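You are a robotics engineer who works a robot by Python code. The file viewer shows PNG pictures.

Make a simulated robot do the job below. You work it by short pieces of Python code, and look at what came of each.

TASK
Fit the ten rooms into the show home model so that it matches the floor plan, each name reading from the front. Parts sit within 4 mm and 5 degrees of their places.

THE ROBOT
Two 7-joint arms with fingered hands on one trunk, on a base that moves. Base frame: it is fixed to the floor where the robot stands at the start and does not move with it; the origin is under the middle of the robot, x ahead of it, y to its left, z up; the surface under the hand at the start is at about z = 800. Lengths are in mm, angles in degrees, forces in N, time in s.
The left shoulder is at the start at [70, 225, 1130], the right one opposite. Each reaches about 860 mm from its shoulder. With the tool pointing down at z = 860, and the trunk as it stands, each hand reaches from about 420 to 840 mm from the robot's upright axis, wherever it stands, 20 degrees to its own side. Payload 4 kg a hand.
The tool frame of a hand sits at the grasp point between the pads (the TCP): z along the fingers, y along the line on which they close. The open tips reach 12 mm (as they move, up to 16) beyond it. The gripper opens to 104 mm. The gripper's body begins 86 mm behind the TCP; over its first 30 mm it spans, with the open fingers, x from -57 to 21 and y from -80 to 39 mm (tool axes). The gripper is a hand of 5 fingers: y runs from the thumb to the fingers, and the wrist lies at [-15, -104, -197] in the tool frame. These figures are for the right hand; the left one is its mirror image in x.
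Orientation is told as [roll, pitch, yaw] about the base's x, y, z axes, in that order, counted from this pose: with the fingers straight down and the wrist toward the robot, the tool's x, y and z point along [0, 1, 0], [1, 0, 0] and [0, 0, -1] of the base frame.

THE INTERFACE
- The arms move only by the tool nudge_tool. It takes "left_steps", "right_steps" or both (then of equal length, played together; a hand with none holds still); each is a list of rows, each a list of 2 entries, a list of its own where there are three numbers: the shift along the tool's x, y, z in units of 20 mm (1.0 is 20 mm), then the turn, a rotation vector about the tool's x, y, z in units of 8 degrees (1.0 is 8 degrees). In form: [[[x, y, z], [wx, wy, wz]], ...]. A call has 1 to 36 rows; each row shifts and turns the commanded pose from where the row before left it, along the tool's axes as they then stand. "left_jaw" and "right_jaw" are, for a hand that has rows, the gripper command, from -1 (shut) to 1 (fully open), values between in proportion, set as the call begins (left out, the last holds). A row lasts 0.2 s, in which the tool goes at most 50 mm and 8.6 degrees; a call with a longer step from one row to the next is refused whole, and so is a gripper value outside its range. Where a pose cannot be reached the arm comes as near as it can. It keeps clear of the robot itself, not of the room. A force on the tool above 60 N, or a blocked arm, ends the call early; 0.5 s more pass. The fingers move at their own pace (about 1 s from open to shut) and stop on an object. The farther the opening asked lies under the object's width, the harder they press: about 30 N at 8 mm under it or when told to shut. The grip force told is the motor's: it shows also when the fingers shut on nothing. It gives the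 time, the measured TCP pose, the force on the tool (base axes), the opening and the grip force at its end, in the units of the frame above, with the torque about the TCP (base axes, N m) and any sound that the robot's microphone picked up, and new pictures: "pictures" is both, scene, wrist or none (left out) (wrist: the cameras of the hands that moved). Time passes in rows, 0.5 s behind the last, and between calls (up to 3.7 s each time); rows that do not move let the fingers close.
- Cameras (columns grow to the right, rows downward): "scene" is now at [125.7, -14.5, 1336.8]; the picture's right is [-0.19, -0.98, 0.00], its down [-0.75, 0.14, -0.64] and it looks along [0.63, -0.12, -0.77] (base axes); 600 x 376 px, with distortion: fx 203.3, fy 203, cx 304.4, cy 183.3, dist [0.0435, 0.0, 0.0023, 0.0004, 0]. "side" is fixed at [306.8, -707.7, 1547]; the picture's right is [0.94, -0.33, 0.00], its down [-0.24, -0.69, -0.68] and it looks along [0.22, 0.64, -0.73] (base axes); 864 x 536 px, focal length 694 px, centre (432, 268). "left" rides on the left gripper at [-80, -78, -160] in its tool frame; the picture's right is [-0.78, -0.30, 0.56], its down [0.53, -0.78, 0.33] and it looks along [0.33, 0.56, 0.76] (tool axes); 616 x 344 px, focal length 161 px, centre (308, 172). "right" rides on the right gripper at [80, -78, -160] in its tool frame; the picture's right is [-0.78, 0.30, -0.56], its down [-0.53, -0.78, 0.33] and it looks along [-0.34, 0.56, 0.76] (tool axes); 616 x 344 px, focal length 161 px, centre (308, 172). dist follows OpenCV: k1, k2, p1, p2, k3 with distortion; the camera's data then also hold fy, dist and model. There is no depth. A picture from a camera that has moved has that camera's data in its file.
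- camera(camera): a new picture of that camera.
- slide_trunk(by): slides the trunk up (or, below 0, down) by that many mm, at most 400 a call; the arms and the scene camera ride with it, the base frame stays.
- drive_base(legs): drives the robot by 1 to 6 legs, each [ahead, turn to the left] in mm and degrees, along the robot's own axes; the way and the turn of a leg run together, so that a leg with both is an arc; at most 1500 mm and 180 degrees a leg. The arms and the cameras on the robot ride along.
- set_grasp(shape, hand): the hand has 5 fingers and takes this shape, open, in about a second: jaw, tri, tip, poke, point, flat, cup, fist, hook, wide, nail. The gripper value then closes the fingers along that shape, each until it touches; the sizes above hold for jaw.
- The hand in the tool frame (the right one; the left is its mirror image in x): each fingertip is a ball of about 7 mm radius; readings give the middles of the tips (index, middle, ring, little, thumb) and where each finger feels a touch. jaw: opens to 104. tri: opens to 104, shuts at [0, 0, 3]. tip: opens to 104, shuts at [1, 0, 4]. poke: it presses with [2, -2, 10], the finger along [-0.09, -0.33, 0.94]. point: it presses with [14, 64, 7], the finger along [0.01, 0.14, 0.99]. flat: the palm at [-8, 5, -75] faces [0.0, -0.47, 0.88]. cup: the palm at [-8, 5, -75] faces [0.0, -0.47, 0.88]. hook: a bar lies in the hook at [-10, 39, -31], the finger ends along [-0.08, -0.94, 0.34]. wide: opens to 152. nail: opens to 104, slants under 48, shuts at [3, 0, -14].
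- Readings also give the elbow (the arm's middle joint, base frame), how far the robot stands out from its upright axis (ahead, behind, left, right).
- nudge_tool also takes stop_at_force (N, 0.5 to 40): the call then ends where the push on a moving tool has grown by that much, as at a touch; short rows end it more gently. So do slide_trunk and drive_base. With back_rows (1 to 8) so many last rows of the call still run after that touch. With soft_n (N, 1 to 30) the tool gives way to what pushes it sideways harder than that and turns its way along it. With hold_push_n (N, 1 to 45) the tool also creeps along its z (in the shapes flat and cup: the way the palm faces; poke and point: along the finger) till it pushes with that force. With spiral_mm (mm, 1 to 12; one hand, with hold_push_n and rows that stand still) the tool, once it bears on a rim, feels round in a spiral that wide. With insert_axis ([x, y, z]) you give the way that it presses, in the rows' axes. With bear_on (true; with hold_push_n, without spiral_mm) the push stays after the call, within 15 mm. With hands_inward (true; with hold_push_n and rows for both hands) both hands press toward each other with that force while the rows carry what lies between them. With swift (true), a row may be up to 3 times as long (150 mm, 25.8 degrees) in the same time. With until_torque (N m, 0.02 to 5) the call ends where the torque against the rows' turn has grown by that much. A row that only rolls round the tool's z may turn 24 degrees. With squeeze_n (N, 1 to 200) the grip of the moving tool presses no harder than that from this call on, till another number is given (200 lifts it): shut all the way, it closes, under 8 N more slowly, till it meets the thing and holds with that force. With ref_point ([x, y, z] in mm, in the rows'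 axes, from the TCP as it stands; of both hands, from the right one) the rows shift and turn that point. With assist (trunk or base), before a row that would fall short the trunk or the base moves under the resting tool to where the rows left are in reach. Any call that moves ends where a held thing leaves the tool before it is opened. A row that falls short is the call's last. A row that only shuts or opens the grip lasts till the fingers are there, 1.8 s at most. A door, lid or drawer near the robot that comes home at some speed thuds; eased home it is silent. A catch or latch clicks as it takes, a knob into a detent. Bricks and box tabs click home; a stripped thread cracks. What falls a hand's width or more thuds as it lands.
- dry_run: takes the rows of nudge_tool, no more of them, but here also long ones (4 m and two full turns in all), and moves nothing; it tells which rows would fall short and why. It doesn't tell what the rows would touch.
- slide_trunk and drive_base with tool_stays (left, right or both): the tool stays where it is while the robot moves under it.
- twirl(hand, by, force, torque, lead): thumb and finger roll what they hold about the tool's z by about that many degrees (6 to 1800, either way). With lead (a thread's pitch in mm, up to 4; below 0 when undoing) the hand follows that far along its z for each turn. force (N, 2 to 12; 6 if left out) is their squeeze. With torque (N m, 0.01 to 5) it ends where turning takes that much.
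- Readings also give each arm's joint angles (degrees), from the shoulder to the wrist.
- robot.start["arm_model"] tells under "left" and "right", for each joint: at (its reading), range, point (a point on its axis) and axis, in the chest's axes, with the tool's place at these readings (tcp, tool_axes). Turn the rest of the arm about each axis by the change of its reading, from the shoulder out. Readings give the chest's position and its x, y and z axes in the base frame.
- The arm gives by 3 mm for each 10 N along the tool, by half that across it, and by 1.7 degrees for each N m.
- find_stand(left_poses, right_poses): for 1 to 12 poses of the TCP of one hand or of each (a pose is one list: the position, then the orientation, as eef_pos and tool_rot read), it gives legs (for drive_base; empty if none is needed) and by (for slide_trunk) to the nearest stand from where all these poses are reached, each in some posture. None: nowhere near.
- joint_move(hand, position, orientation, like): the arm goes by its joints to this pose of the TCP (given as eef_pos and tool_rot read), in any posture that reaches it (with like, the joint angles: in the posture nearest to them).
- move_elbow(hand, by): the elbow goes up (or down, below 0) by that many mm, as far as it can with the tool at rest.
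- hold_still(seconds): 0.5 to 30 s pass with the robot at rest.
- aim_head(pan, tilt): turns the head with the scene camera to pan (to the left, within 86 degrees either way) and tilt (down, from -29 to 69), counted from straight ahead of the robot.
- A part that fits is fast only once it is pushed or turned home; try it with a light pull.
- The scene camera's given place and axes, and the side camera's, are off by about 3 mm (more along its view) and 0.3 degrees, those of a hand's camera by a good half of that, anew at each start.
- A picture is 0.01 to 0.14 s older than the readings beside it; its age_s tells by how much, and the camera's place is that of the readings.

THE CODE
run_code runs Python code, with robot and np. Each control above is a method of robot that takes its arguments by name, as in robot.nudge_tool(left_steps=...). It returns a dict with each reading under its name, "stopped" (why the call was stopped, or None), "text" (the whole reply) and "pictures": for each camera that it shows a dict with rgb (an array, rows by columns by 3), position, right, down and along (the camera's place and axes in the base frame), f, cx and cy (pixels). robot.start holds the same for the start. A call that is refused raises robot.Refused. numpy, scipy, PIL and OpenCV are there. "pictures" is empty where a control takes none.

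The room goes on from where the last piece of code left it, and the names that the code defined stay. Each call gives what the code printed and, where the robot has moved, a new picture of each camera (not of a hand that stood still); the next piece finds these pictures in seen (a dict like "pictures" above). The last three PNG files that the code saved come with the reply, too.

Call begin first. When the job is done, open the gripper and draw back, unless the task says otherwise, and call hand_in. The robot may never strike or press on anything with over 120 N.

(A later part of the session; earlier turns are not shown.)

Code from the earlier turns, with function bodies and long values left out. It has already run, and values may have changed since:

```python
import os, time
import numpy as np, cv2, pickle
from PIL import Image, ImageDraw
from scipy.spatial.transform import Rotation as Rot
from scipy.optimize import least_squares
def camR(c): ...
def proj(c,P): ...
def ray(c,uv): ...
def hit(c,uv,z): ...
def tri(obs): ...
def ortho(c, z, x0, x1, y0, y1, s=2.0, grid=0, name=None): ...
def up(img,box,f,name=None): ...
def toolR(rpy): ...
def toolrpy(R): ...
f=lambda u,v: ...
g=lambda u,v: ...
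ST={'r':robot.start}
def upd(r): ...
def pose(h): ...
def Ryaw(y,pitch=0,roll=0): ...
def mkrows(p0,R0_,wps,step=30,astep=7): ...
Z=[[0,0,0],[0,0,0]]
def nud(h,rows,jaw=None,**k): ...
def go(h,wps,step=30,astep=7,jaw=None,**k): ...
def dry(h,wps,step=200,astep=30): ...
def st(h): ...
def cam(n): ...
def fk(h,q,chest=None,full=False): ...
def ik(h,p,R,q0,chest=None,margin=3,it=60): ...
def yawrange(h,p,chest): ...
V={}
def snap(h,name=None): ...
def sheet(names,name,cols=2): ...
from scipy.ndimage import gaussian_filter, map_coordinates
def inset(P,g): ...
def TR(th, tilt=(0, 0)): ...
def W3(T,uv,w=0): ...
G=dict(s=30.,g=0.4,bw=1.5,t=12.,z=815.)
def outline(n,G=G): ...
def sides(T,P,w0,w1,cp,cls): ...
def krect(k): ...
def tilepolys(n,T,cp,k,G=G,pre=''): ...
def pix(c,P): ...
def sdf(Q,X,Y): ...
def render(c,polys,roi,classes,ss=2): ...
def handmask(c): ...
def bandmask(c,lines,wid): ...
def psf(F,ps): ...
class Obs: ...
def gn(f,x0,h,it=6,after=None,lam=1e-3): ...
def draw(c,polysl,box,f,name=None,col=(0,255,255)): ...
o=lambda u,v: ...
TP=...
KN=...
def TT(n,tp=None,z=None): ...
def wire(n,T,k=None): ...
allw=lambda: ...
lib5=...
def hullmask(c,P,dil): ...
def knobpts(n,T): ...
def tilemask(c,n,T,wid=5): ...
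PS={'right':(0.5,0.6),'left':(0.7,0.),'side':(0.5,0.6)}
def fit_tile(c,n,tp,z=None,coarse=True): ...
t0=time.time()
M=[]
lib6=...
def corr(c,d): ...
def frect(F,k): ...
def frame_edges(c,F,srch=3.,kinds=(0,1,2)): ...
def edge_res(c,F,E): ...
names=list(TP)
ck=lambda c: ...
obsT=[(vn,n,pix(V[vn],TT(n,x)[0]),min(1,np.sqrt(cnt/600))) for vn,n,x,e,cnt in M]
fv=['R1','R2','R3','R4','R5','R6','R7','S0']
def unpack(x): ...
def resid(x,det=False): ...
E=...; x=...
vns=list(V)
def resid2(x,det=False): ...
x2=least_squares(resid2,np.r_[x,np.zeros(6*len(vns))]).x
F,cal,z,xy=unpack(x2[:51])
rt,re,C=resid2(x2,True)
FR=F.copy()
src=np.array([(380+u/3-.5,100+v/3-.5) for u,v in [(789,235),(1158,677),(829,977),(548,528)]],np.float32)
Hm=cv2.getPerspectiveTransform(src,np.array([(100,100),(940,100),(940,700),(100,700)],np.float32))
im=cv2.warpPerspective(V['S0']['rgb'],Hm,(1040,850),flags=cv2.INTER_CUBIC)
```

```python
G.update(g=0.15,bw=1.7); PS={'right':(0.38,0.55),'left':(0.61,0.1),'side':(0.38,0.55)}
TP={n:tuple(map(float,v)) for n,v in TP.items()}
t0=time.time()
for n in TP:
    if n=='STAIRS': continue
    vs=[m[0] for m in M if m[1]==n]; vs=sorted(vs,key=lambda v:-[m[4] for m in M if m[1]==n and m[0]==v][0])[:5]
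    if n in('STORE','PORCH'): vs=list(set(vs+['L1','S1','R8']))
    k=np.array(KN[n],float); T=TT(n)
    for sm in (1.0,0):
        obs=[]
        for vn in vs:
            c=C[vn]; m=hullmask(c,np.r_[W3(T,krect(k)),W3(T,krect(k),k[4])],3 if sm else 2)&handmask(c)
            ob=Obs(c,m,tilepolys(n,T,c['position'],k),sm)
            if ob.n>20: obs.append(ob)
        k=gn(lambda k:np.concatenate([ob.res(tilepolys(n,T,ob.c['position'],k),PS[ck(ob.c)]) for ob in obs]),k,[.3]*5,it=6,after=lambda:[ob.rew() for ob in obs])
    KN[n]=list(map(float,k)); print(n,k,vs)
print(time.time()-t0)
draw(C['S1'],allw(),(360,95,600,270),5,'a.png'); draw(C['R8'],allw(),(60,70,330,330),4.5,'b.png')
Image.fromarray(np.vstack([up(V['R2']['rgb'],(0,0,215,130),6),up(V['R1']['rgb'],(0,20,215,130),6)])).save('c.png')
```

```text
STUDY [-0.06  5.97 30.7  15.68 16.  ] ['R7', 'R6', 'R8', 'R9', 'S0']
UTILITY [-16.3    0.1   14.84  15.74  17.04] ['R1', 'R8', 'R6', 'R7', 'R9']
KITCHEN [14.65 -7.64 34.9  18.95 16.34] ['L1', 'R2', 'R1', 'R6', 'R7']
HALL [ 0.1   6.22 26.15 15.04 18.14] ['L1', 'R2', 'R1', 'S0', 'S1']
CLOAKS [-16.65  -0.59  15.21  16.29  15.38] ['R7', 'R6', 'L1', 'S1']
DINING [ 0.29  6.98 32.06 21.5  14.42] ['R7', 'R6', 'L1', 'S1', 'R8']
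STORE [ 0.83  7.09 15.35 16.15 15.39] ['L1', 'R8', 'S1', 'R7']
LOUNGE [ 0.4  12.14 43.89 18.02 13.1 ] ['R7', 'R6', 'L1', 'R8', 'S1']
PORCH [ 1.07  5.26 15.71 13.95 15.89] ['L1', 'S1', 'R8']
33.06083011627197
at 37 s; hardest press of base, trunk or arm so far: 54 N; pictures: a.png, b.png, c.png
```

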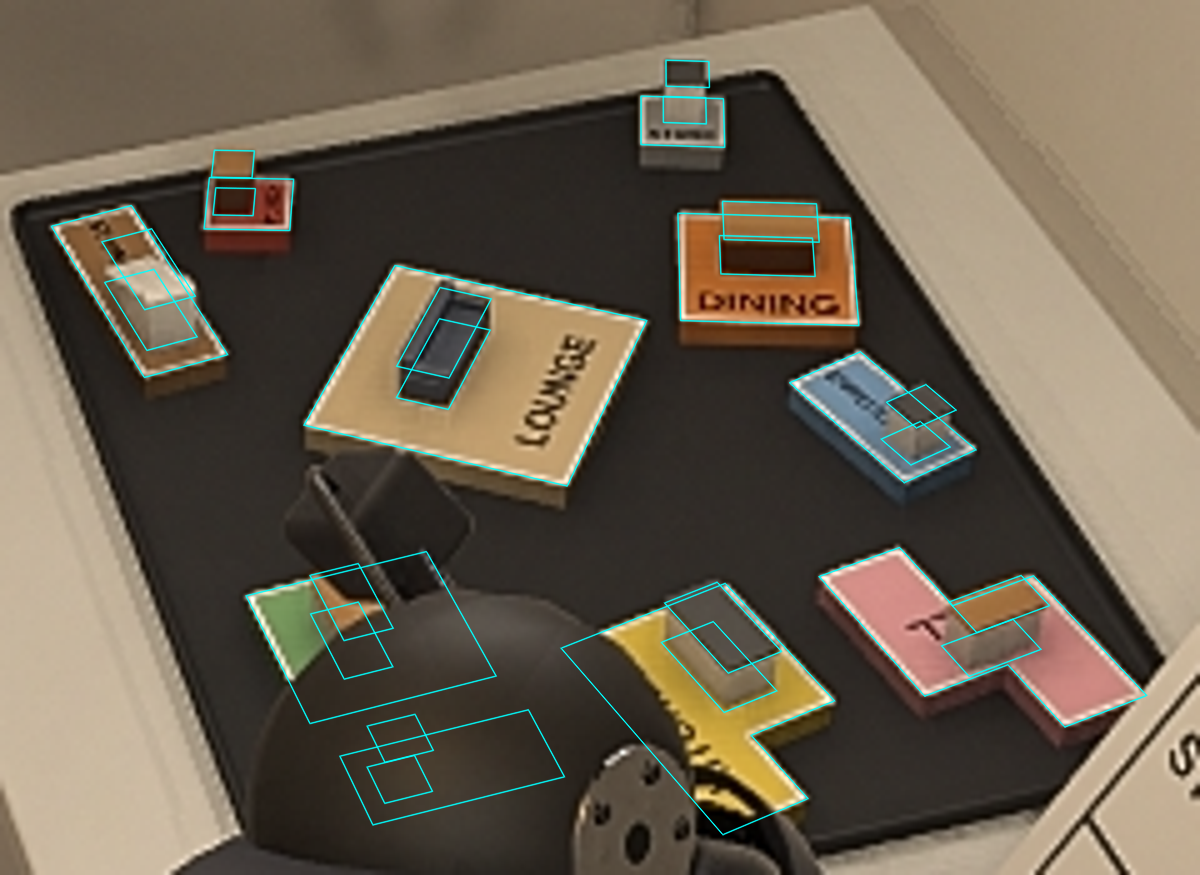

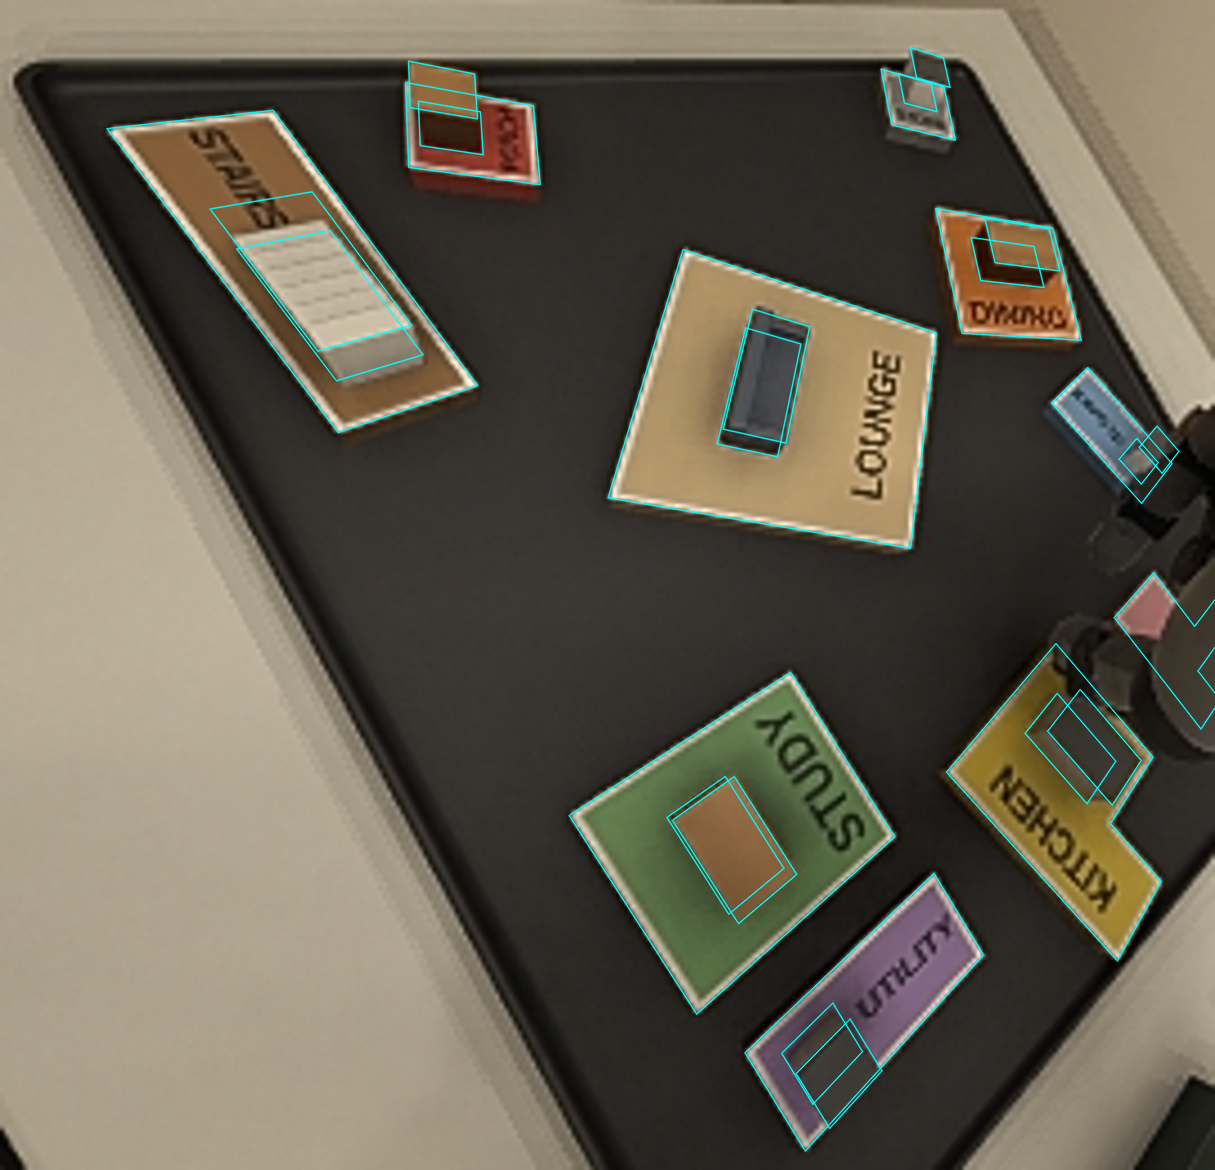

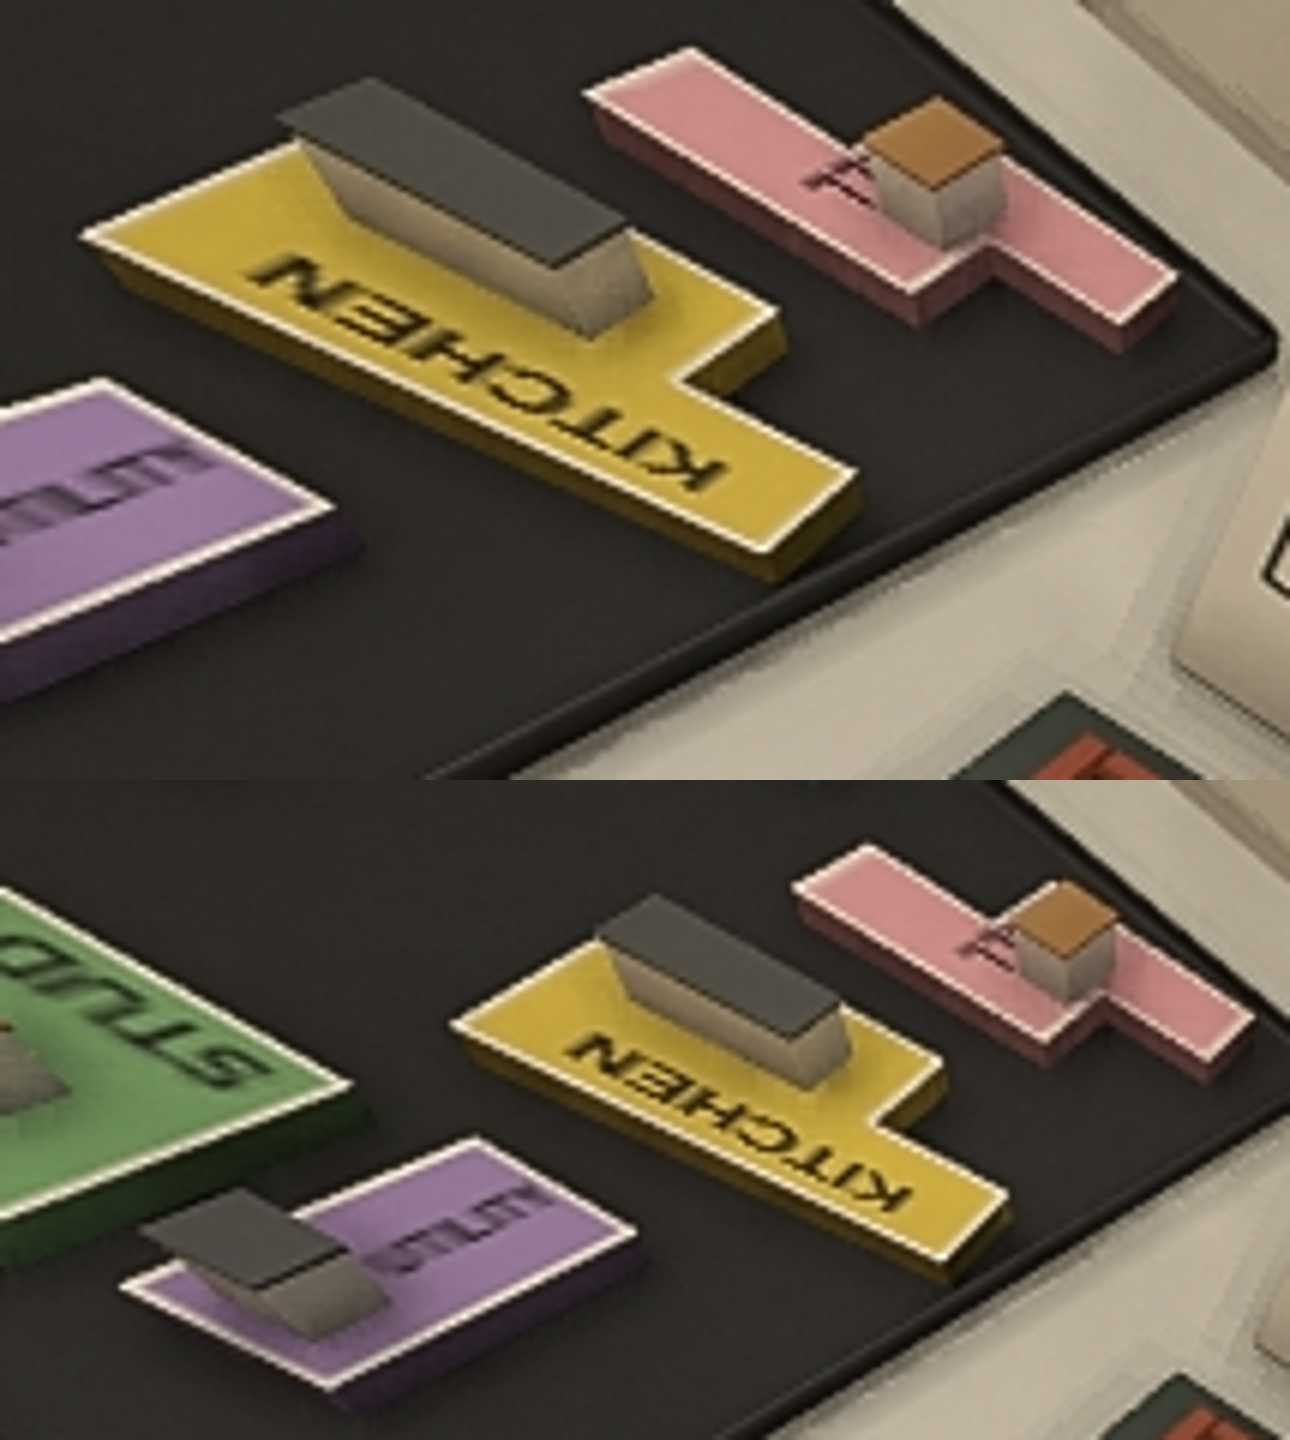

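```python
KN['STAIRS']=[13.5,0,41,18,17]
def knobpos(n,tp=None): return W3(TT(n,tp),np.array(KN[n][:2]))[0]
def chest_of(x,y,h,z=1130): return (np.array([x,y,z],float),Rot.from_euler('z',h,degrees=True).as_matrix())
qR=[67.0, 29.8, -66.2, 100.2, 39.4, -86.7, 60.4]
def yr(p,ch,y0=30):
    q0,ok=ik('right',np.array(p,float),Ryaw(y0),qR,ch,margin=4)
    if not ok: return None
    out=[]
    for sg in (-1,1):
        q=q0.copy(); y=y0
        while abs(y)<200:
            q2,ok=ik('right',np.array(p,float),Ryaw(y+sg*10),q,ch,margin=4,it=25)
            if not ok: break
            q=q2;y+=sg*10
        out.append(y)
    return out
print({n:(knobpos(n)[:2].round(),round(TP[n][2])) for n in TP})
for x_,h_ in [(80,0),(110,10),(110,20),(110,30)]:
    ch=chest_of(x_,0,h_)
    print(x_,h_,{n:yr(knobpos(n)+[0,0,12],ch) for n in TP},'frame',yr((490,-190,850),ch),yr((490,-330,850),ch),yr((590,-180,850),ch))
```

```text
{'STUDY': (array([559.,  24.]), 181), 'UTILITY': (array([553., -37.]), 90), 'KITCHEN': (array([660., -24.]), 190), 'HALL': (array([742., -44.]), -82), 'CLOAKS': (array([762.,  51.]), 194), 'DINING': (array([757., 157.]), 68), 'STORE': (array([764., 246.]), 67), 'LOUNGE': (array([632., 140.]), 141), 'PORCH': (array([594., 248.]), 159), 'STAIRS': (array([549., 198.]), 4)}
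80 0 {'STUDY': [-80, 200], 'UTILITY': [-80, 200], 'KITCHEN': [-120, 150], 'HALL': [-80, 100], 'CLOAKS': [-40, 80], 'DINING': [10, 50], 'STORE': None, 'LOUNGE': [-40, 120], 'PORCH': [20, 100], 'STAIRS': [-10, 140]} frame [20, 200] [-100, 200] [-100, 200]
110 10 {'STUDY': [-60, 200], 'UTILITY': [-60, 200], 'KITCHEN': [-90, 200], 'HALL': [-120, 140], 'CLOAKS': [-80, 110], 'DINING': [-40, 100], 'STORE': [10, 70], 'LOUNGE': [-90, 170], 'PORCH': [-20, 140], 'STAIRS': [-50, 190]} frame None [20, 200] [-80, 200]
110 20 {'STUDY': [-50, 200], 'UTILITY': [30, 200], 'KITCHEN': [-80, 200], 'HALL': [-120, 200], 'CLOAKS': [-110, 140], 'DINING': [-70, 120], 'STORE': [-30, 90], 'LOUNGE': [-90, 200], 'PORCH': [-60, 170], 'STAIRS': [-60, 200]} frame None [30, 200] [20, 200]
110 30 {'STUDY': None, 'UTILITY': None, 'KITCHEN': [-70, 200], 'HALL': [-100, 200], 'CLOAKS': [-120, 200], 'DINING': [-90, 140], 'STORE': [-50, 110], 'LOUNGE': [-70, 200], 'PORCH': [-90, 200], 'STAIRS': [-50, 200]} frame None [20, 200] None
at 37 s; hardest press of base, trunk or arm so far: 54 N; pictures: none, as the robot has not moved
```

```python
q0=np.array(ST['r']['left_joint angles']); qa=np.array([22,20,-8,135,15,-95,15.]); qb=np.array([-8,16,-3,135,5,-95,5.]); qc=np.array([-22,14,-3,120,5,-90,5.])
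for A,B in [(q0,qa),(qa,qb),(qb,qc)]:
    for t in (0,.33,.67,1):
        q=A+t*(B-A); p,R,pts,ax=fk('left',q,None,True)
        print(q.round(),'tcp',p.round(),toolrpy(R).round(),'elb',pts[3].round(),'wr',pts[5].round(),'cam',(p+R@[-80,-78,-160]).round())
for x_,h_,z_ in [(100,18,1230),(100,18,1280),(100,18,1330)]:
    ch=chest_of(x_,0,h_,z_)
    print(x_,h_,z_,'frame',yr((485,-210,845),ch),yr((485,-270,845),ch),yr((525,-330,845),ch),yr((590,-180,845),ch),'stage',yr((570,20,825),ch))
```

```text
[  44.   35.  -19.  118.   38. -108.   32.] tcp [536. 239. 973.] [-0. -0. -1.] elb [276. 407. 945.] wr [ 431.  257. 1169.] cam [ 456.  162. 1133.]
[  37.   30.  -15.  124.   30. -104.   26.] tcp [534. 218. 962.] [-0. -7. -5.] elb [260. 384. 910.] wr [ 408.  244. 1145.] cam [ 430.  147. 1111.]
[ 29.  25. -12. 129.  23. -99.  21.] tcp [528. 207. 956.] [  1. -14.  -7.] elb [236. 359. 877.] wr [ 381.  237. 1123.] cam [ 405.  139. 1092.]
[ 22.  20.  -8. 135.  15. -95.  15.] tcp [517. 207. 955.] [  2. -20.  -7.] elb [207. 334. 849.] wr [ 353.  233. 1104.] cam [ 380.  136. 1075.]
[ 22.  20.  -8. 135.  15. -95.  15.] tcp [517. 207. 955.] [  2. -20.  -7.] elb [207. 334. 849.] wr [ 353.  233. 1104.] cam [ 380.  136. 1075.]
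[ 12.  19.  -6. 135.  12. -95.  12.] tcp [487. 222. 886.] [  4. -12.  -6.] elb [157. 328. 828.] wr [ 345.  237. 1058.] cam [ 370.  142. 1021.]
[  2.  17.  -5. 135.   8. -95.   8.] tcp [443. 239. 821.] [ 6. -3. -4.] elb [102. 321. 815.] wr [ 328.  242. 1013.] cam [350. 149. 967.]
[ -8.  16.  -3. 135.   5. -95.   5.] tcp [389. 257. 765.] [ 9.  6. -3.] elb [ 47. 315. 813.] wr [305. 246. 972.] cam [321. 157. 918.]
[ -8.  16.  -3. 135.   5. -95.   5.] tcp [389. 257. 765.] [ 9.  6. -3.] elb [ 47. 315. 813.] wr [305. 246. 972.] cam [321. 157. 918.]
[-13.  15.  -3. 130.   5. -93.   5.] tcp [358. 260. 714.] [ 8. 14. -2.] elb [ 22. 311. 815.] wr [303. 249. 930.] cam [314. 160. 875.]
[-17.  15.  -3. 125.   5. -92.   5.] tcp [318. 263. 663.] [ 8. 22. -1.] elb [ -5. 307. 819.] wr [294. 252. 885.] cam [298. 163. 830.]
[-22.  14.  -3. 120.   5. -90.   5.] tcp [270. 265. 618.] [ 7. 30. -0.] elb [-30. 304. 826.] wr [277. 255. 842.] cam [275. 166. 786.]
100 18 1230 frame [30, 160] [10, 200] [-100, 200] [-80, 200] stage [-70, 200]
100 18 1280 frame [-70, 200] [-90, 200] [-110, 200] [-90, 200] stage [-70, 200]
100 18 1330 frame [-80, 200] [-100, 50] [-120, 40] [-100, 200] stage [-90, 200]
at 37 s; hardest press of base, trunk or arm so far: 54 N; pictures: none, as the robot has not moved
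```

```python
QS=[q0,np.array([22,20,-8,135,15,-95,15.]),np.array([0,17,-5,138,8,-62,8.]),np.array([-22,15,-3,138,5,-25,5.]),np.array([-45,14,-3,138,5,-5,5.]),np.array([-45,14,-3,136,5,-70,5.]),np.array([-35,14,-3,125,5,-80,5.])]
for A,B in zip(QS[:-1],QS[1:]):
    for t in (.5,1):
        q=A+t*(B-A); p,R,pts,ax=fk('left',q,None,True)
        print(q.round(),'tcp',p.round(),toolrpy(R).round(),'elb',pts[3].round(),'wr',pts[5].round(),'cam',(p+R@[-80,-78,-160]).round())
lib7=r'''
CMD={}
def sync(h): CMD[h]=pose(h)
def integ(h,rows):
    p,R=CMD[h]; p=p.copy()
    for s_,w_ in rows:
        p=p+R@np.array(s_)*20; R=R@Rot.from_rotvec(np.array(w_)*8.,degrees=True).as_matrix()
    CMD[h]=(p,R)
def run(h,rows,jaw=None,**k):
    r=nud(h,rows,jaw,**k); integ(h,rows)
    if r.get('stopped') or any(a in k for a in('hold_push_n','soft_n','spiral_mm')): sync(h)
    return r
def go(h,wps,step=30,astep=7,jaw=None,check=True,tail=0,**k):
    rows=mkrows(*CMD[h],wps,step,astep)+[Z]*tail
    for i in range(0,len(rows),36):
        if check:
            d=robot.dry_run(**{h+'_steps':rows[i:i+36]})['text']
            if 'every row is in reach' not in d: raise RuntimeError(d)
        r=run(h,rows[i:i+36],jaw,**k)
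        if r.get('stopped'): break
    return r
def rel(h,d,yaw=0,step=10,**k):
    p,R=CMD[h]; return go(h,[(p+np.array(d,float),Rot.from_euler('z',yaw,degrees=True).as_matrix()@R)],step=step,check=False,**k)
def err(h,p,R):
    pm,Rm=pose(h); return np.array(p)-pm,Rot.from_matrix(R@Rm.T).as_rotvec(degrees=True)
def settle(h,p,R,tol=0.6,n=2):
    for i in range(n):
        dp,dr=err(h,p,R)
        if np.linalg.norm(dp)<tol and np.linalg.norm(dr)<0.35: break
        # take the commanded pose as the measured one, plus the step
        sync(h); go(h,[(p,R)],step=10,check=False)
    sync(h)
'''
open('lib7.py','w').write(lib7); exec(lib7)
sync('right'); r=go('right',[((560,-150,920),Ryaw(20))]); st('right')
settle('right',np.array((560,-150,920.)),Ryaw(20)); st('right')
for i in range(3):
    r=run('right',[Z,Z]); st('right')
```

```text
[  33.   27.  -13.  127.   26. -102.   24.] tcp [531. 211. 958.] [  0. -11.  -6.] elb [249. 372. 893.] wr [ 395.  240. 1133.] cam [ 417.  142. 1101.]
[ 22.  20.  -8. 135.  15. -95.  15.] tcp [517. 207. 955.] [  2. -20.  -7.] elb [207. 334. 849.] wr [ 353.  233. 1104.] cam [ 380.  136. 1075.]
[ 11.  18.  -6. 136.  12. -78.  12.] tcp [519. 199. 933.] [  3. -28.  -9.] elb [151. 327. 826.] wr [ 337.  235. 1058.] cam [ 364.  136. 1034.]
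[  0.  17.  -5. 138.   8. -62.   8.] tcp [510. 197. 918.] [  5. -36. -12.] elb [ 92. 319. 814.] wr [ 313.  237. 1016.] cam [341. 137. 995.]
[-11.  16.  -4. 138.   6. -44.   6.] tcp [494. 190. 904.] [  4. -44. -13.] elb [ 31. 314. 815.] wr [287. 239. 973.] cam [315. 138. 959.]
[-22.  15.  -3. 138.   5. -25.   5.] tcp [468. 187. 896.] [  5. -52. -15.] elb [-29. 309. 827.] wr [254. 241. 935.] cam [281. 140. 928.]
[-34.  14.  -3. 138.   5. -15.   5.] tcp [423. 181. 860.] [  1. -51. -12.] elb [-88. 306. 852.] wr [211. 240. 903.] cam [237. 138. 899.]
[-45.  14.  -3. 138.   5.  -5.   5.] tcp [373. 177. 832.] [ -4. -50.  -9.] elb [-141.  304.  889.] wr [163. 239. 879.] cam [188. 137. 879.]
[-45.  14.  -3. 137.   5. -38.   5.] tcp [314. 196. 714.] [ -1. -16.  -9.] elb [-141.  304.  889.] wr [163. 240. 874.] cam [183. 140. 848.]
[-45.  14.  -3. 136.   5. -70.   5.] tcp [203. 224. 649.] [ 1. 17. -7.] elb [-141.  304.  889.] wr [163. 241. 869.] cam [165. 146. 824.]
[-40.  14.  -3. 130.   5. -75.   5.] tcp [206. 238. 625.] [ 3. 22. -6.] elb [-119.  304.  872.] wr [185. 245. 848.] cam [185. 152. 799.]
[-35.  14.  -3. 125.   5. -80.   5.] tcp [209. 251. 606.] [ 4. 28. -4.] elb [-96. 304. 856.] wr [209. 251. 830.] cam [206. 159. 778.]
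right pos [560.9, -153.7, 920.8] rot [-0.2, 0.0, 20.2] F [0.6, -0.4, 1.3] w 16.7 gf 0.0 q [65.6, 45.3, -60.9, 110.2, 54.7, -76.6, 37.9] elb [296.3, -447.7, 1036.9]
right pos [558.3, -150.5, 922.0] rot [0.1, 0.2, 20.2] F [-0.4, 0.3, -0.6] w 16.7 gf 0.1 q [65.6, 45.2, -60.7, 110.6, 55.0, -77.0, 38.4] elb [297.5, -444.8, 1037.2]
right pos [558.5, -150.5, 921.9] rot [0.1, 0.2, 20.2] F [0.0, 0.6, -0.5] w 16.7 gf 0.1 q [65.6, 45.2, -60.8, 110.6, 54.9, -77.0, 38.4] elb [297.5, -444.8, 1037.2]
right pos [558.5, -150.5, 921.8] rot [0.1, 0.2, 20.2] F [-0.9, -1.0, -1.0] w 16.7 gf 0.1 q [65.6, 45.2, -60.8, 110.6, 54.9, -77.0, 38.4] elb [297.5, -444.8, 1037.2]
right pos [558.5, -150.4, 921.8] rot [0.1, 0.2, 20.2] F [0.6, -0.1, -0.1] w 16.7 gf 0.1 q [65.6, 45.2, -60.8, 110.6, 54.9, -77.0, 38.4] elb [297.5, -444.8, 1037.2]
at 42 s; hardest press of base, trunk or arm so far: 54 N; pictures: scene, right, side
```

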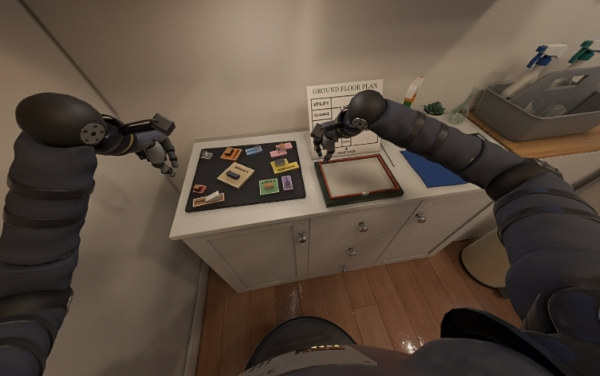

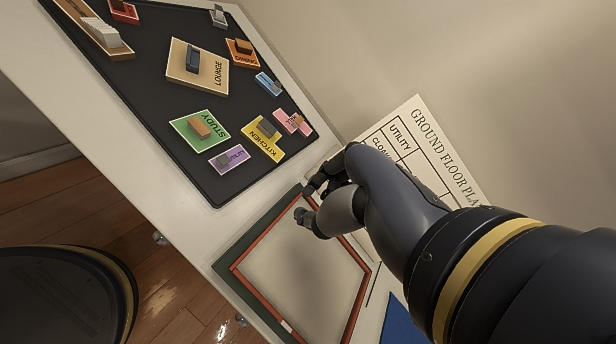

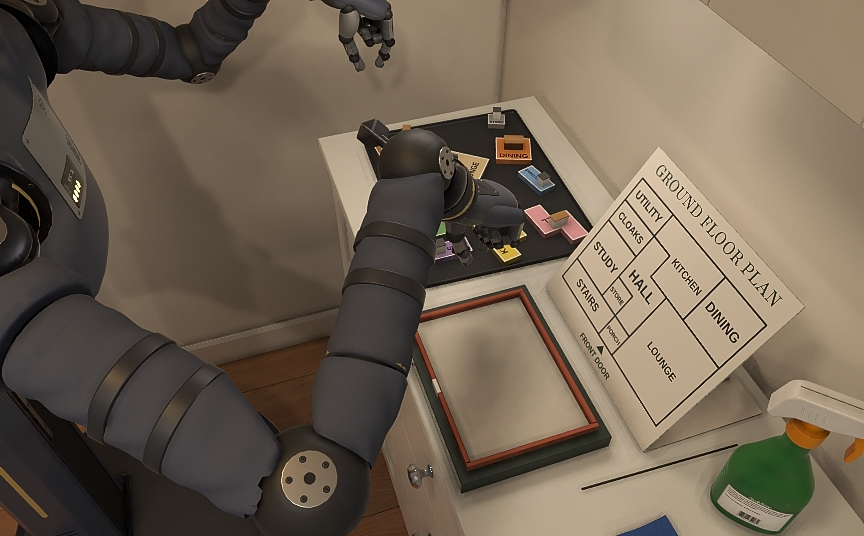

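```python
r=upd(robot.slide_trunk(by=150)); print(r['chest position'],r['stands out']); sync('right')
QS=[np.array([33,27,-13,127,26,-102,24.]),np.array([22,20,-5,135,15,-95,15.]),np.array([0,17,0,136,8,-62,8.]),np.array([-22,15,2,136,5,-30,5.]),np.array([-38,14,4,132,5,-30,5.]),np.array([-35,14,4,120,5,-65,5.])]
for q in QS:
    p,R=fk('left',q)
    r=upd(robot.joint_move(hand='left',position=list(map(float,p)),orientation=list(map(float,toolrpy(R))),like=list(map(float,q))))
    st('left'); print(r['stands out'])
    if r['stopped'] or r['stands out'][2]>470: break
```

```text
[1.7, -0.0, 1280.8] [607.0, 270.0, 482.0, 524.0]
STOPPED: stopped (left hand): the arm was blocked (forearm on something outside); the commanded pose is now the measured one
left pos [539.0, 218.0, 1119.3] rot [1.0, -8.7, -4.1] F [0.3, -0.7, -1.3] w 14.8 gf 0.0 q [46.6, 44.7, -31.7, 123.8, 39.0, -94.4, 41.5] elb [257.4, 448.7, 1125.0]
[607.0, 270.0, 528.0, 524.0]
at 45 s; hardest press of base, trunk or arm so far: 54 N; pictures: scene, right, left, side
```

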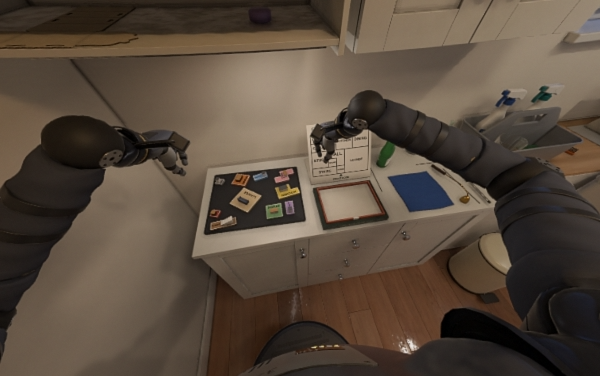

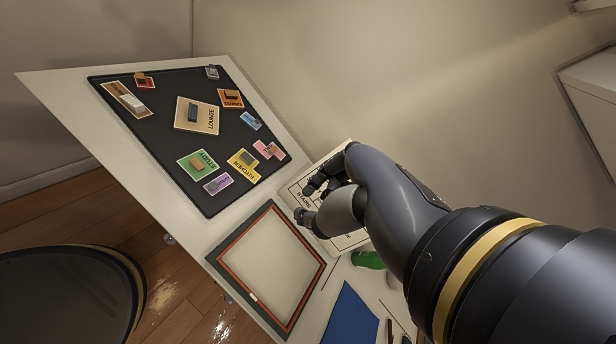

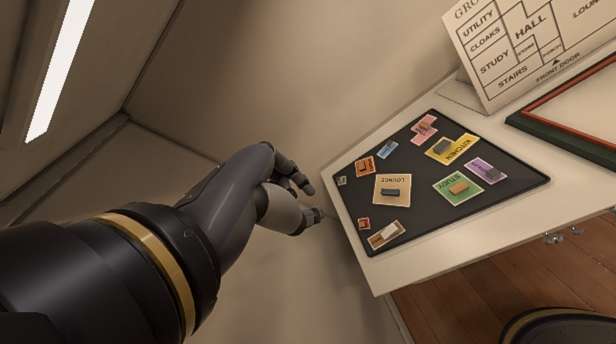

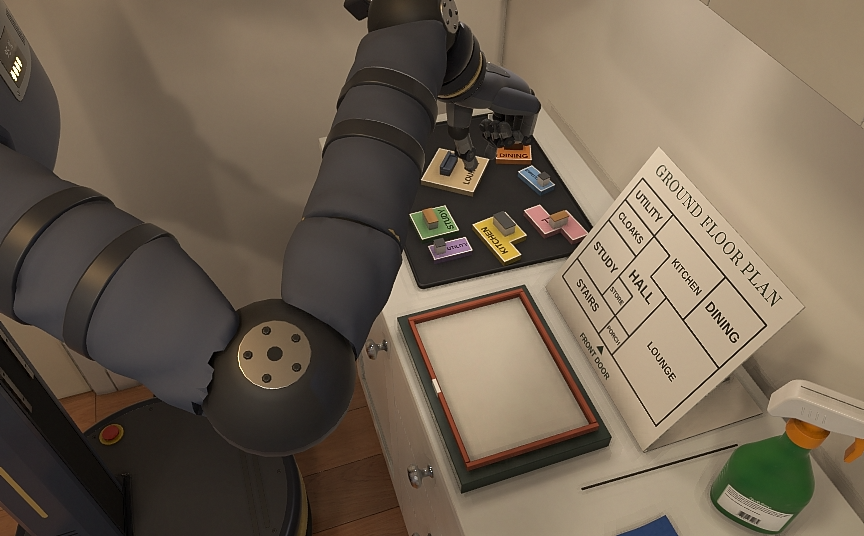

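```python
r=upd(robot.move_elbow(hand='left',by=-70)); st('left'); print(r['stands out'])
sc=cam('scene'); V['C1']=sc
up(sc['rgb'],(0,0,600,140),2.3,'a.png')
print(sc['position'],sc['along'])
for z in (1300,1350,1400): print(z,hit(sc,np.array([[345.,55],[200,52],[560,35]]),z))
cl=seen['left']; print([hit(cl,np.array([[38.,140],[75,5],[125,115]]),z) for z in (1350,1400)])
```

```text
left pos [538.9, 218.5, 1119.3] rot [1.0, -8.6, -4.1] F [0.1, 0.0, -0.5] w 14.8 gf 0.1 q [37.4, 27.2, -14.6, 123.8, 26.6, -105.4, 24.4] elb [265.9, 371.0, 1058.3]
[607.0, 270.0, 444.0, 524.0]
[ 125.9  -14.7 1486.3] [ 0.63 -0.12 -0.77]
1300 [[ 661.66 -219.65 1300.  ]
 [ 742.22  127.77 1300.  ]
 [ 643.95 -783.67 1300.  ]]
1350 [[ 517.87 -164.65 1350.  ]
 [ 576.81   89.53 1350.  ]
 [ 504.92 -577.29 1350.  ]]
1400 [[ 374.08 -109.64 1400.  ]
 [ 411.4    51.3  1400.  ]
 [ 365.88 -370.91 1400.  ]]
[array([[ 673.42,  416.41, 1350.  ],
       [ 658.31,  240.01, 1350.  ],
       [ 995.44,  575.49, 1350.  ]]), array([[ 813.71,  577.07, 1400.  ],
       [ 789.75,  297.39, 1400.  ],
       [1324.26,  829.3 , 1400.  ]])]
at 46 s; hardest press of base, trunk or arm so far: 54 N; pictures: scene, side, a.png
```

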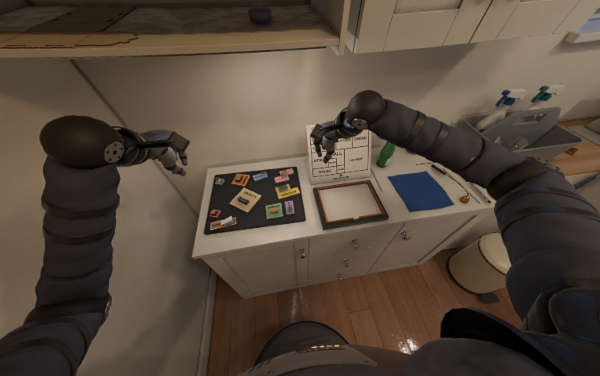

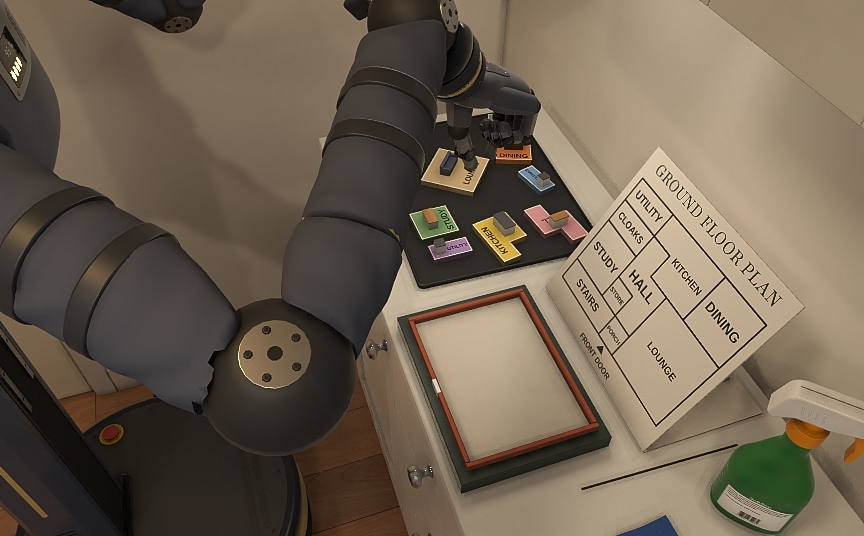

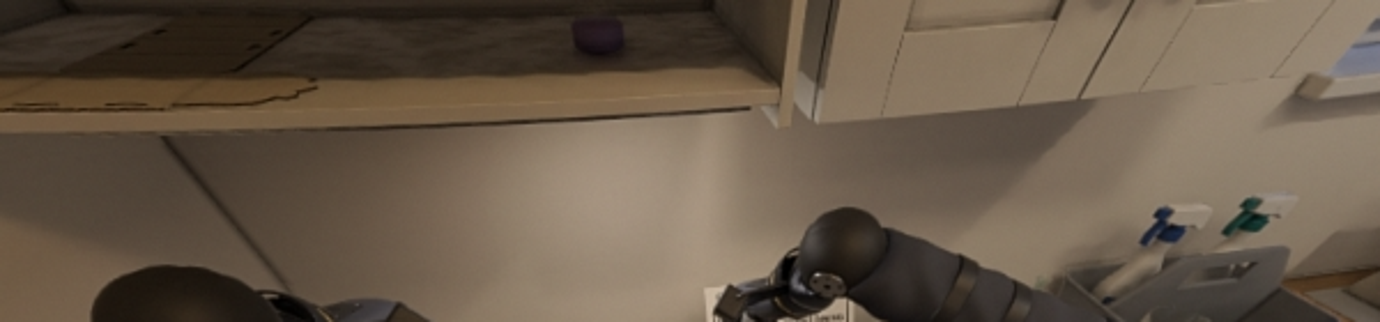

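```python
def tuck(qs,nsub):
    qprev=np.array(ST['r']['left_joint angles'])
    for qn in qs:
        for t in np.arange(1,nsub+1)/nsub:
            q=qprev+t*(qn-qprev); p,R,pts,ax=fk('left',q,None,True)
            sync('left'); rows=mkrows(*CMD['left'],[(p,R)],45,8)
            for row in rows:
                r=run('left',[row]); so=r['stands out'][2]; e=r['left_elbow']
                if r['stopped'] or so>490: print('halt',so); return False
                if e[1]>pts[3][1]+12:
                    r=upd(robot.move_elbow(hand='left',by=float(max(-60,min(-4,pts[3][2]-e[2])))))
                print(so,'->',r['stands out'][2],r['left_elbow'],r['left_eef_pos'])
                if r['stopped'] or r['stands out'][2]>465: print('halt'); return False
        qprev=qn
    return True
print(tuck([np.array([22,20,-5,132,15,-92,15.]),np.array([0,17,0,134,8,-62,8.])],4)); st('left')
```

```text
448.0 -> 448.0 [250.8, 374.1, 1042.7] [538.1, 217.4, 1115.9]
451.0 -> 433.0 [237.1, 360.0, 1031.3] [539.9, 216.2, 1113.1]
438.0 -> 421.0 [220.3, 354.0, 1013.3] [537.0, 219.7, 1108.2]
426.0 -> 406.0 [205.2, 338.8, 1000.6] [533.2, 227.7, 1106.2]
407.0 -> 407.0 [178.6, 339.1, 988.3] [536.3, 226.5, 1088.6]
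409.0 -> 409.0 [148.8, 342.5, 978.7] [536.0, 231.7, 1075.7]
411.0 -> 390.0 [118.7, 327.6, 968.6] [530.8, 236.5, 1059.5]
392.0 -> 392.0 [93.3, 327.8, 967.4] [525.3, 243.2, 1048.4]
True
left pos [525.3, 243.2, 1048.4] rot [4.5, -33.9, -5.7] F [-0.1, 0.1, 0.2] w 14.8 gf 0.0 q [-0.1, 18.2, -0.5, 133.7, 7.9, -61.5, 9.2] elb [93.3, 327.8, 967.4]
at 55 s; hardest press of base, trunk or arm so far: 54 N; pictures: scene, left, side
```

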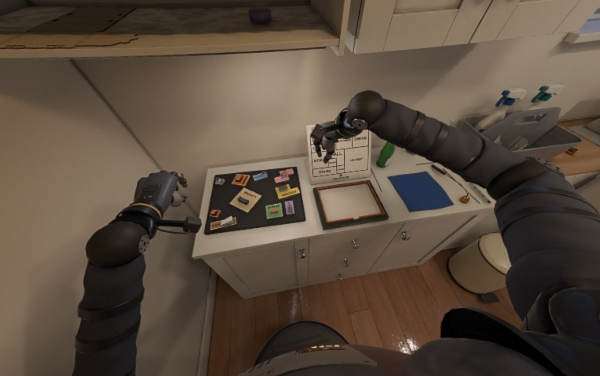

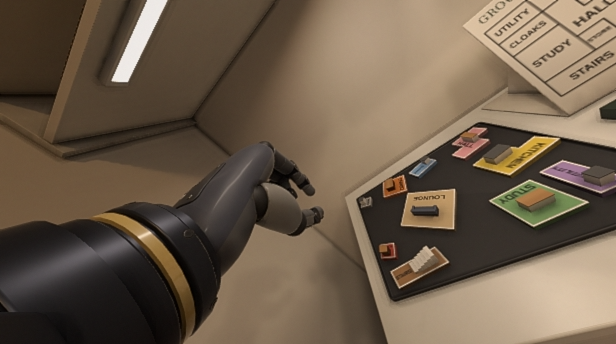

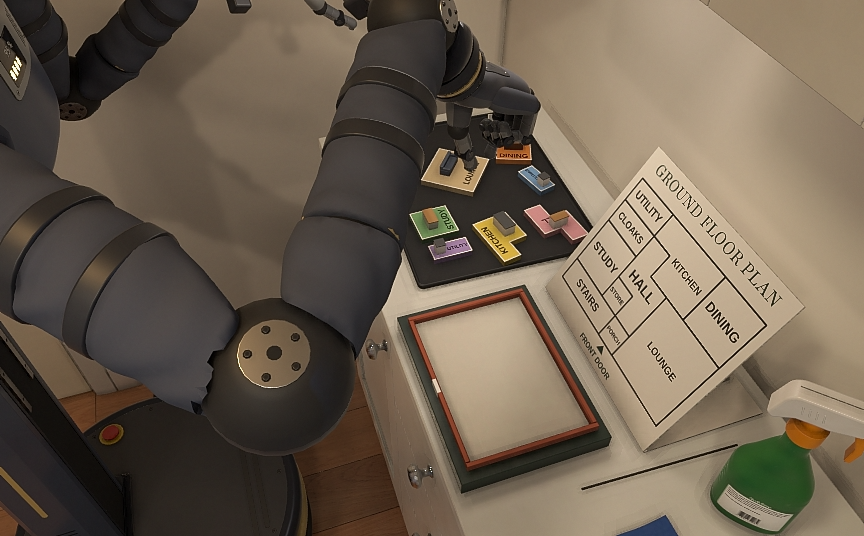

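```python
QS=[np.array([-18,16,2,135,6,-62,6.]),np.array([-28,15,3,122,5,-66,5.])]
qp=np.array(ST['r']['left_joint angles'])
ok=True
for qn in QS:
    for t in (.25,.5,.75,1):
        p,R=fk('left',qp+t*(qn-qp)); print(p.round(),end=' ')
        if p[0]>385 and p[2]<870: ok=False
    qp=qn
print(ok)
if ok: print(tuck(QS,4)); st('left'); print(ST['r']['stands out'])
```

```text
[ 506.  247. 1016.] [485. 252. 986.] [461. 256. 958.] [435. 260. 932.] [414. 270. 890.] [388. 279. 850.] [358. 289. 812.] [323. 297. 778.] False
at 55 s; hardest press of base, trunk or arm so far: 54 N; pictures: none, as the robot has not moved
```

```python
QS.append(np.array([-30,14,1,112,5,-74,5.]))
print(fk('left',QS[-1])[0])
print(tuck(QS,4)); st('left'); print(ST['r']['stands out'])
```

```text
[228.79 297.82 703.67]
390.0 -> 390.0 [63.2, 325.2, 965.3] [504.2, 247.3, 1015.7]
396.0 -> 396.0 [40.5, 330.4, 966.9] [483.1, 252.9, 987.2]
390.0 -> 390.0 [16.7, 324.5, 970.6] [460.4, 253.8, 960.5]
396.0 -> 396.0 [-3.0, 333.2, 975.7] [437.5, 261.4, 932.4]
396.0 -> 396.0 [-16.7, 331.7, 979.2] [422.8, 266.5, 913.2]
397.0 -> 375.0 [-25.2, 314.2, 975.3] [411.6, 272.4, 894.2]
376.0 -> 376.0 [-30.9, 316.8, 977.4] [397.4, 277.4, 873.3]
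373.0 -> 373.0 [-37.3, 311.7, 979.8] [389.5, 279.4, 850.7]
373.0 -> 373.0 [-40.3, 308.8, 979.7] [373.4, 283.9, 829.8]
373.0 -> 373.0 [-47.4, 312.2, 982.9] [356.3, 288.8, 810.8]
370.0 -> 370.0 [-56.8, 309.2, 983.2] [338.1, 291.5, 791.9]
370.0 -> 370.0 [-61.6, 311.7, 991.5] [320.8, 295.4, 775.7]
369.0 -> 369.0 [-61.6, 308.9, 989.4] [301.8, 297.1, 756.5]
369.0 -> 369.0 [-66.0, 311.7, 991.1] [277.1, 296.8, 738.7]
369.0 -> 369.0 [-70.7, 309.4, 992.6] [252.9, 302.3, 719.4]
365.0 -> 365.0 [-74.1, 305.1, 991.1] [227.1, 295.5, 701.8]
True
left pos [227.1, 295.5, 701.8] rot [7.8, 28.1, 3.2] F [-0.1, 0.1, -0.6] w 14.8 gf 0.1 q [-30.4, 14.2, 0.6, 111.8, 4.9, -72.9, 5.5] elb [-74.1, 305.1, 991.1]
[607.0, 270.0, 365.0, 524.0]
at 67 s; hardest press of base, trunk or arm so far: 54 N; pictures: scene, left, side
```

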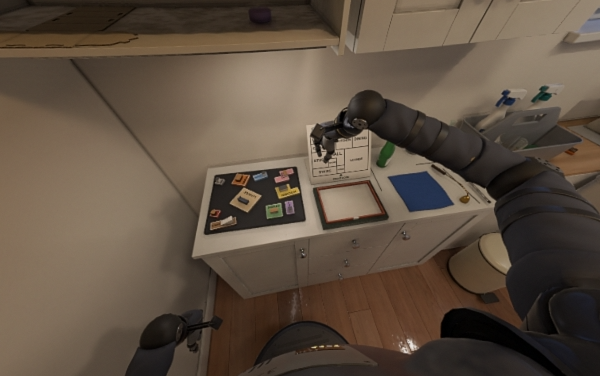

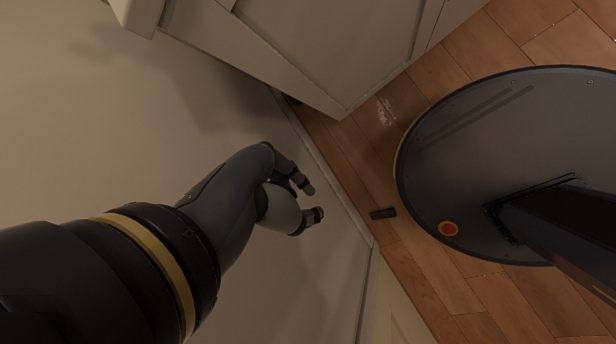

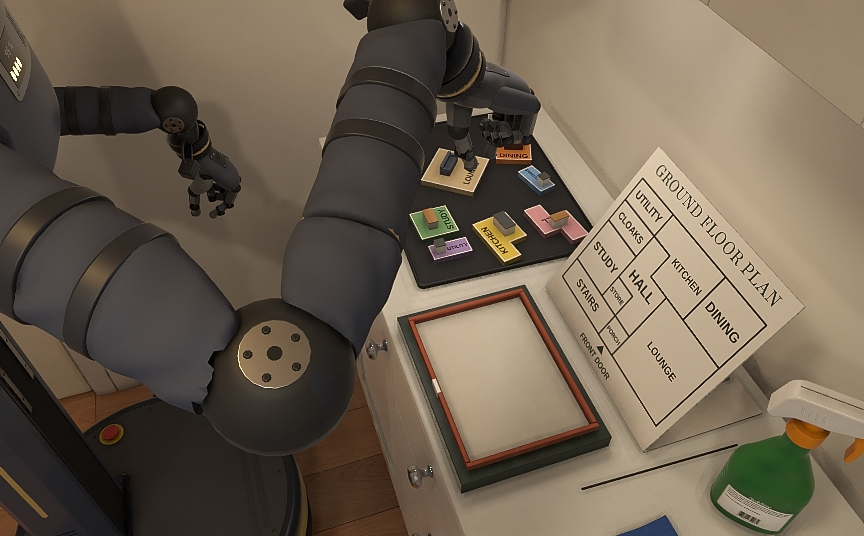

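```python
sync('right'); r=go('right',[((510,-200,980),Ryaw(10))]); st('right')
r=upd(robot.drive_base(legs=[[100,0],[0,18]])); print(r['robot x, y, heading'],r['chest position'],r['stands out']); st('right'); st('left'); sync('right')
```

```text
right pos [508.2, -200.5, 980.7] rot [0.2, 0.1, 9.9] F [0.0, -0.3, 0.1] w 16.7 gf 0.0 q [51.4, 55.8, -63.6, 120.3, 40.3, -70.3, 52.6] elb [228.9, -487.6, 1161.2]
[100.0, -3.3, 17.1] [102.4, 0.4, 1279.0] [555.0, 270.0, 365.0, 561.0]
right pos [647.4, -38.6, 980.2] rot [0.2, 0.1, 27.4] F [0.6, -0.1, -0.4] w 16.7 gf 0.0 q [51.5, 55.6, -63.6, 120.2, 40.4, -70.4, 52.4] elb [468.4, -398.6, 1159.8]
left pos [228.7, 351.1, 701.9] rot [8.0, 28.5, 20.6] F [-0.5, -0.3, 0.1] w 14.8 gf 0.1 q [-30.3, 14.3, 0.6, 111.8, 5.0, -73.2, 5.5] elb [-59.2, 269.1, 995.6]
at 71 s; hardest press of base, trunk or arm so far: 54 N; pictures: scene, right, left, side
```

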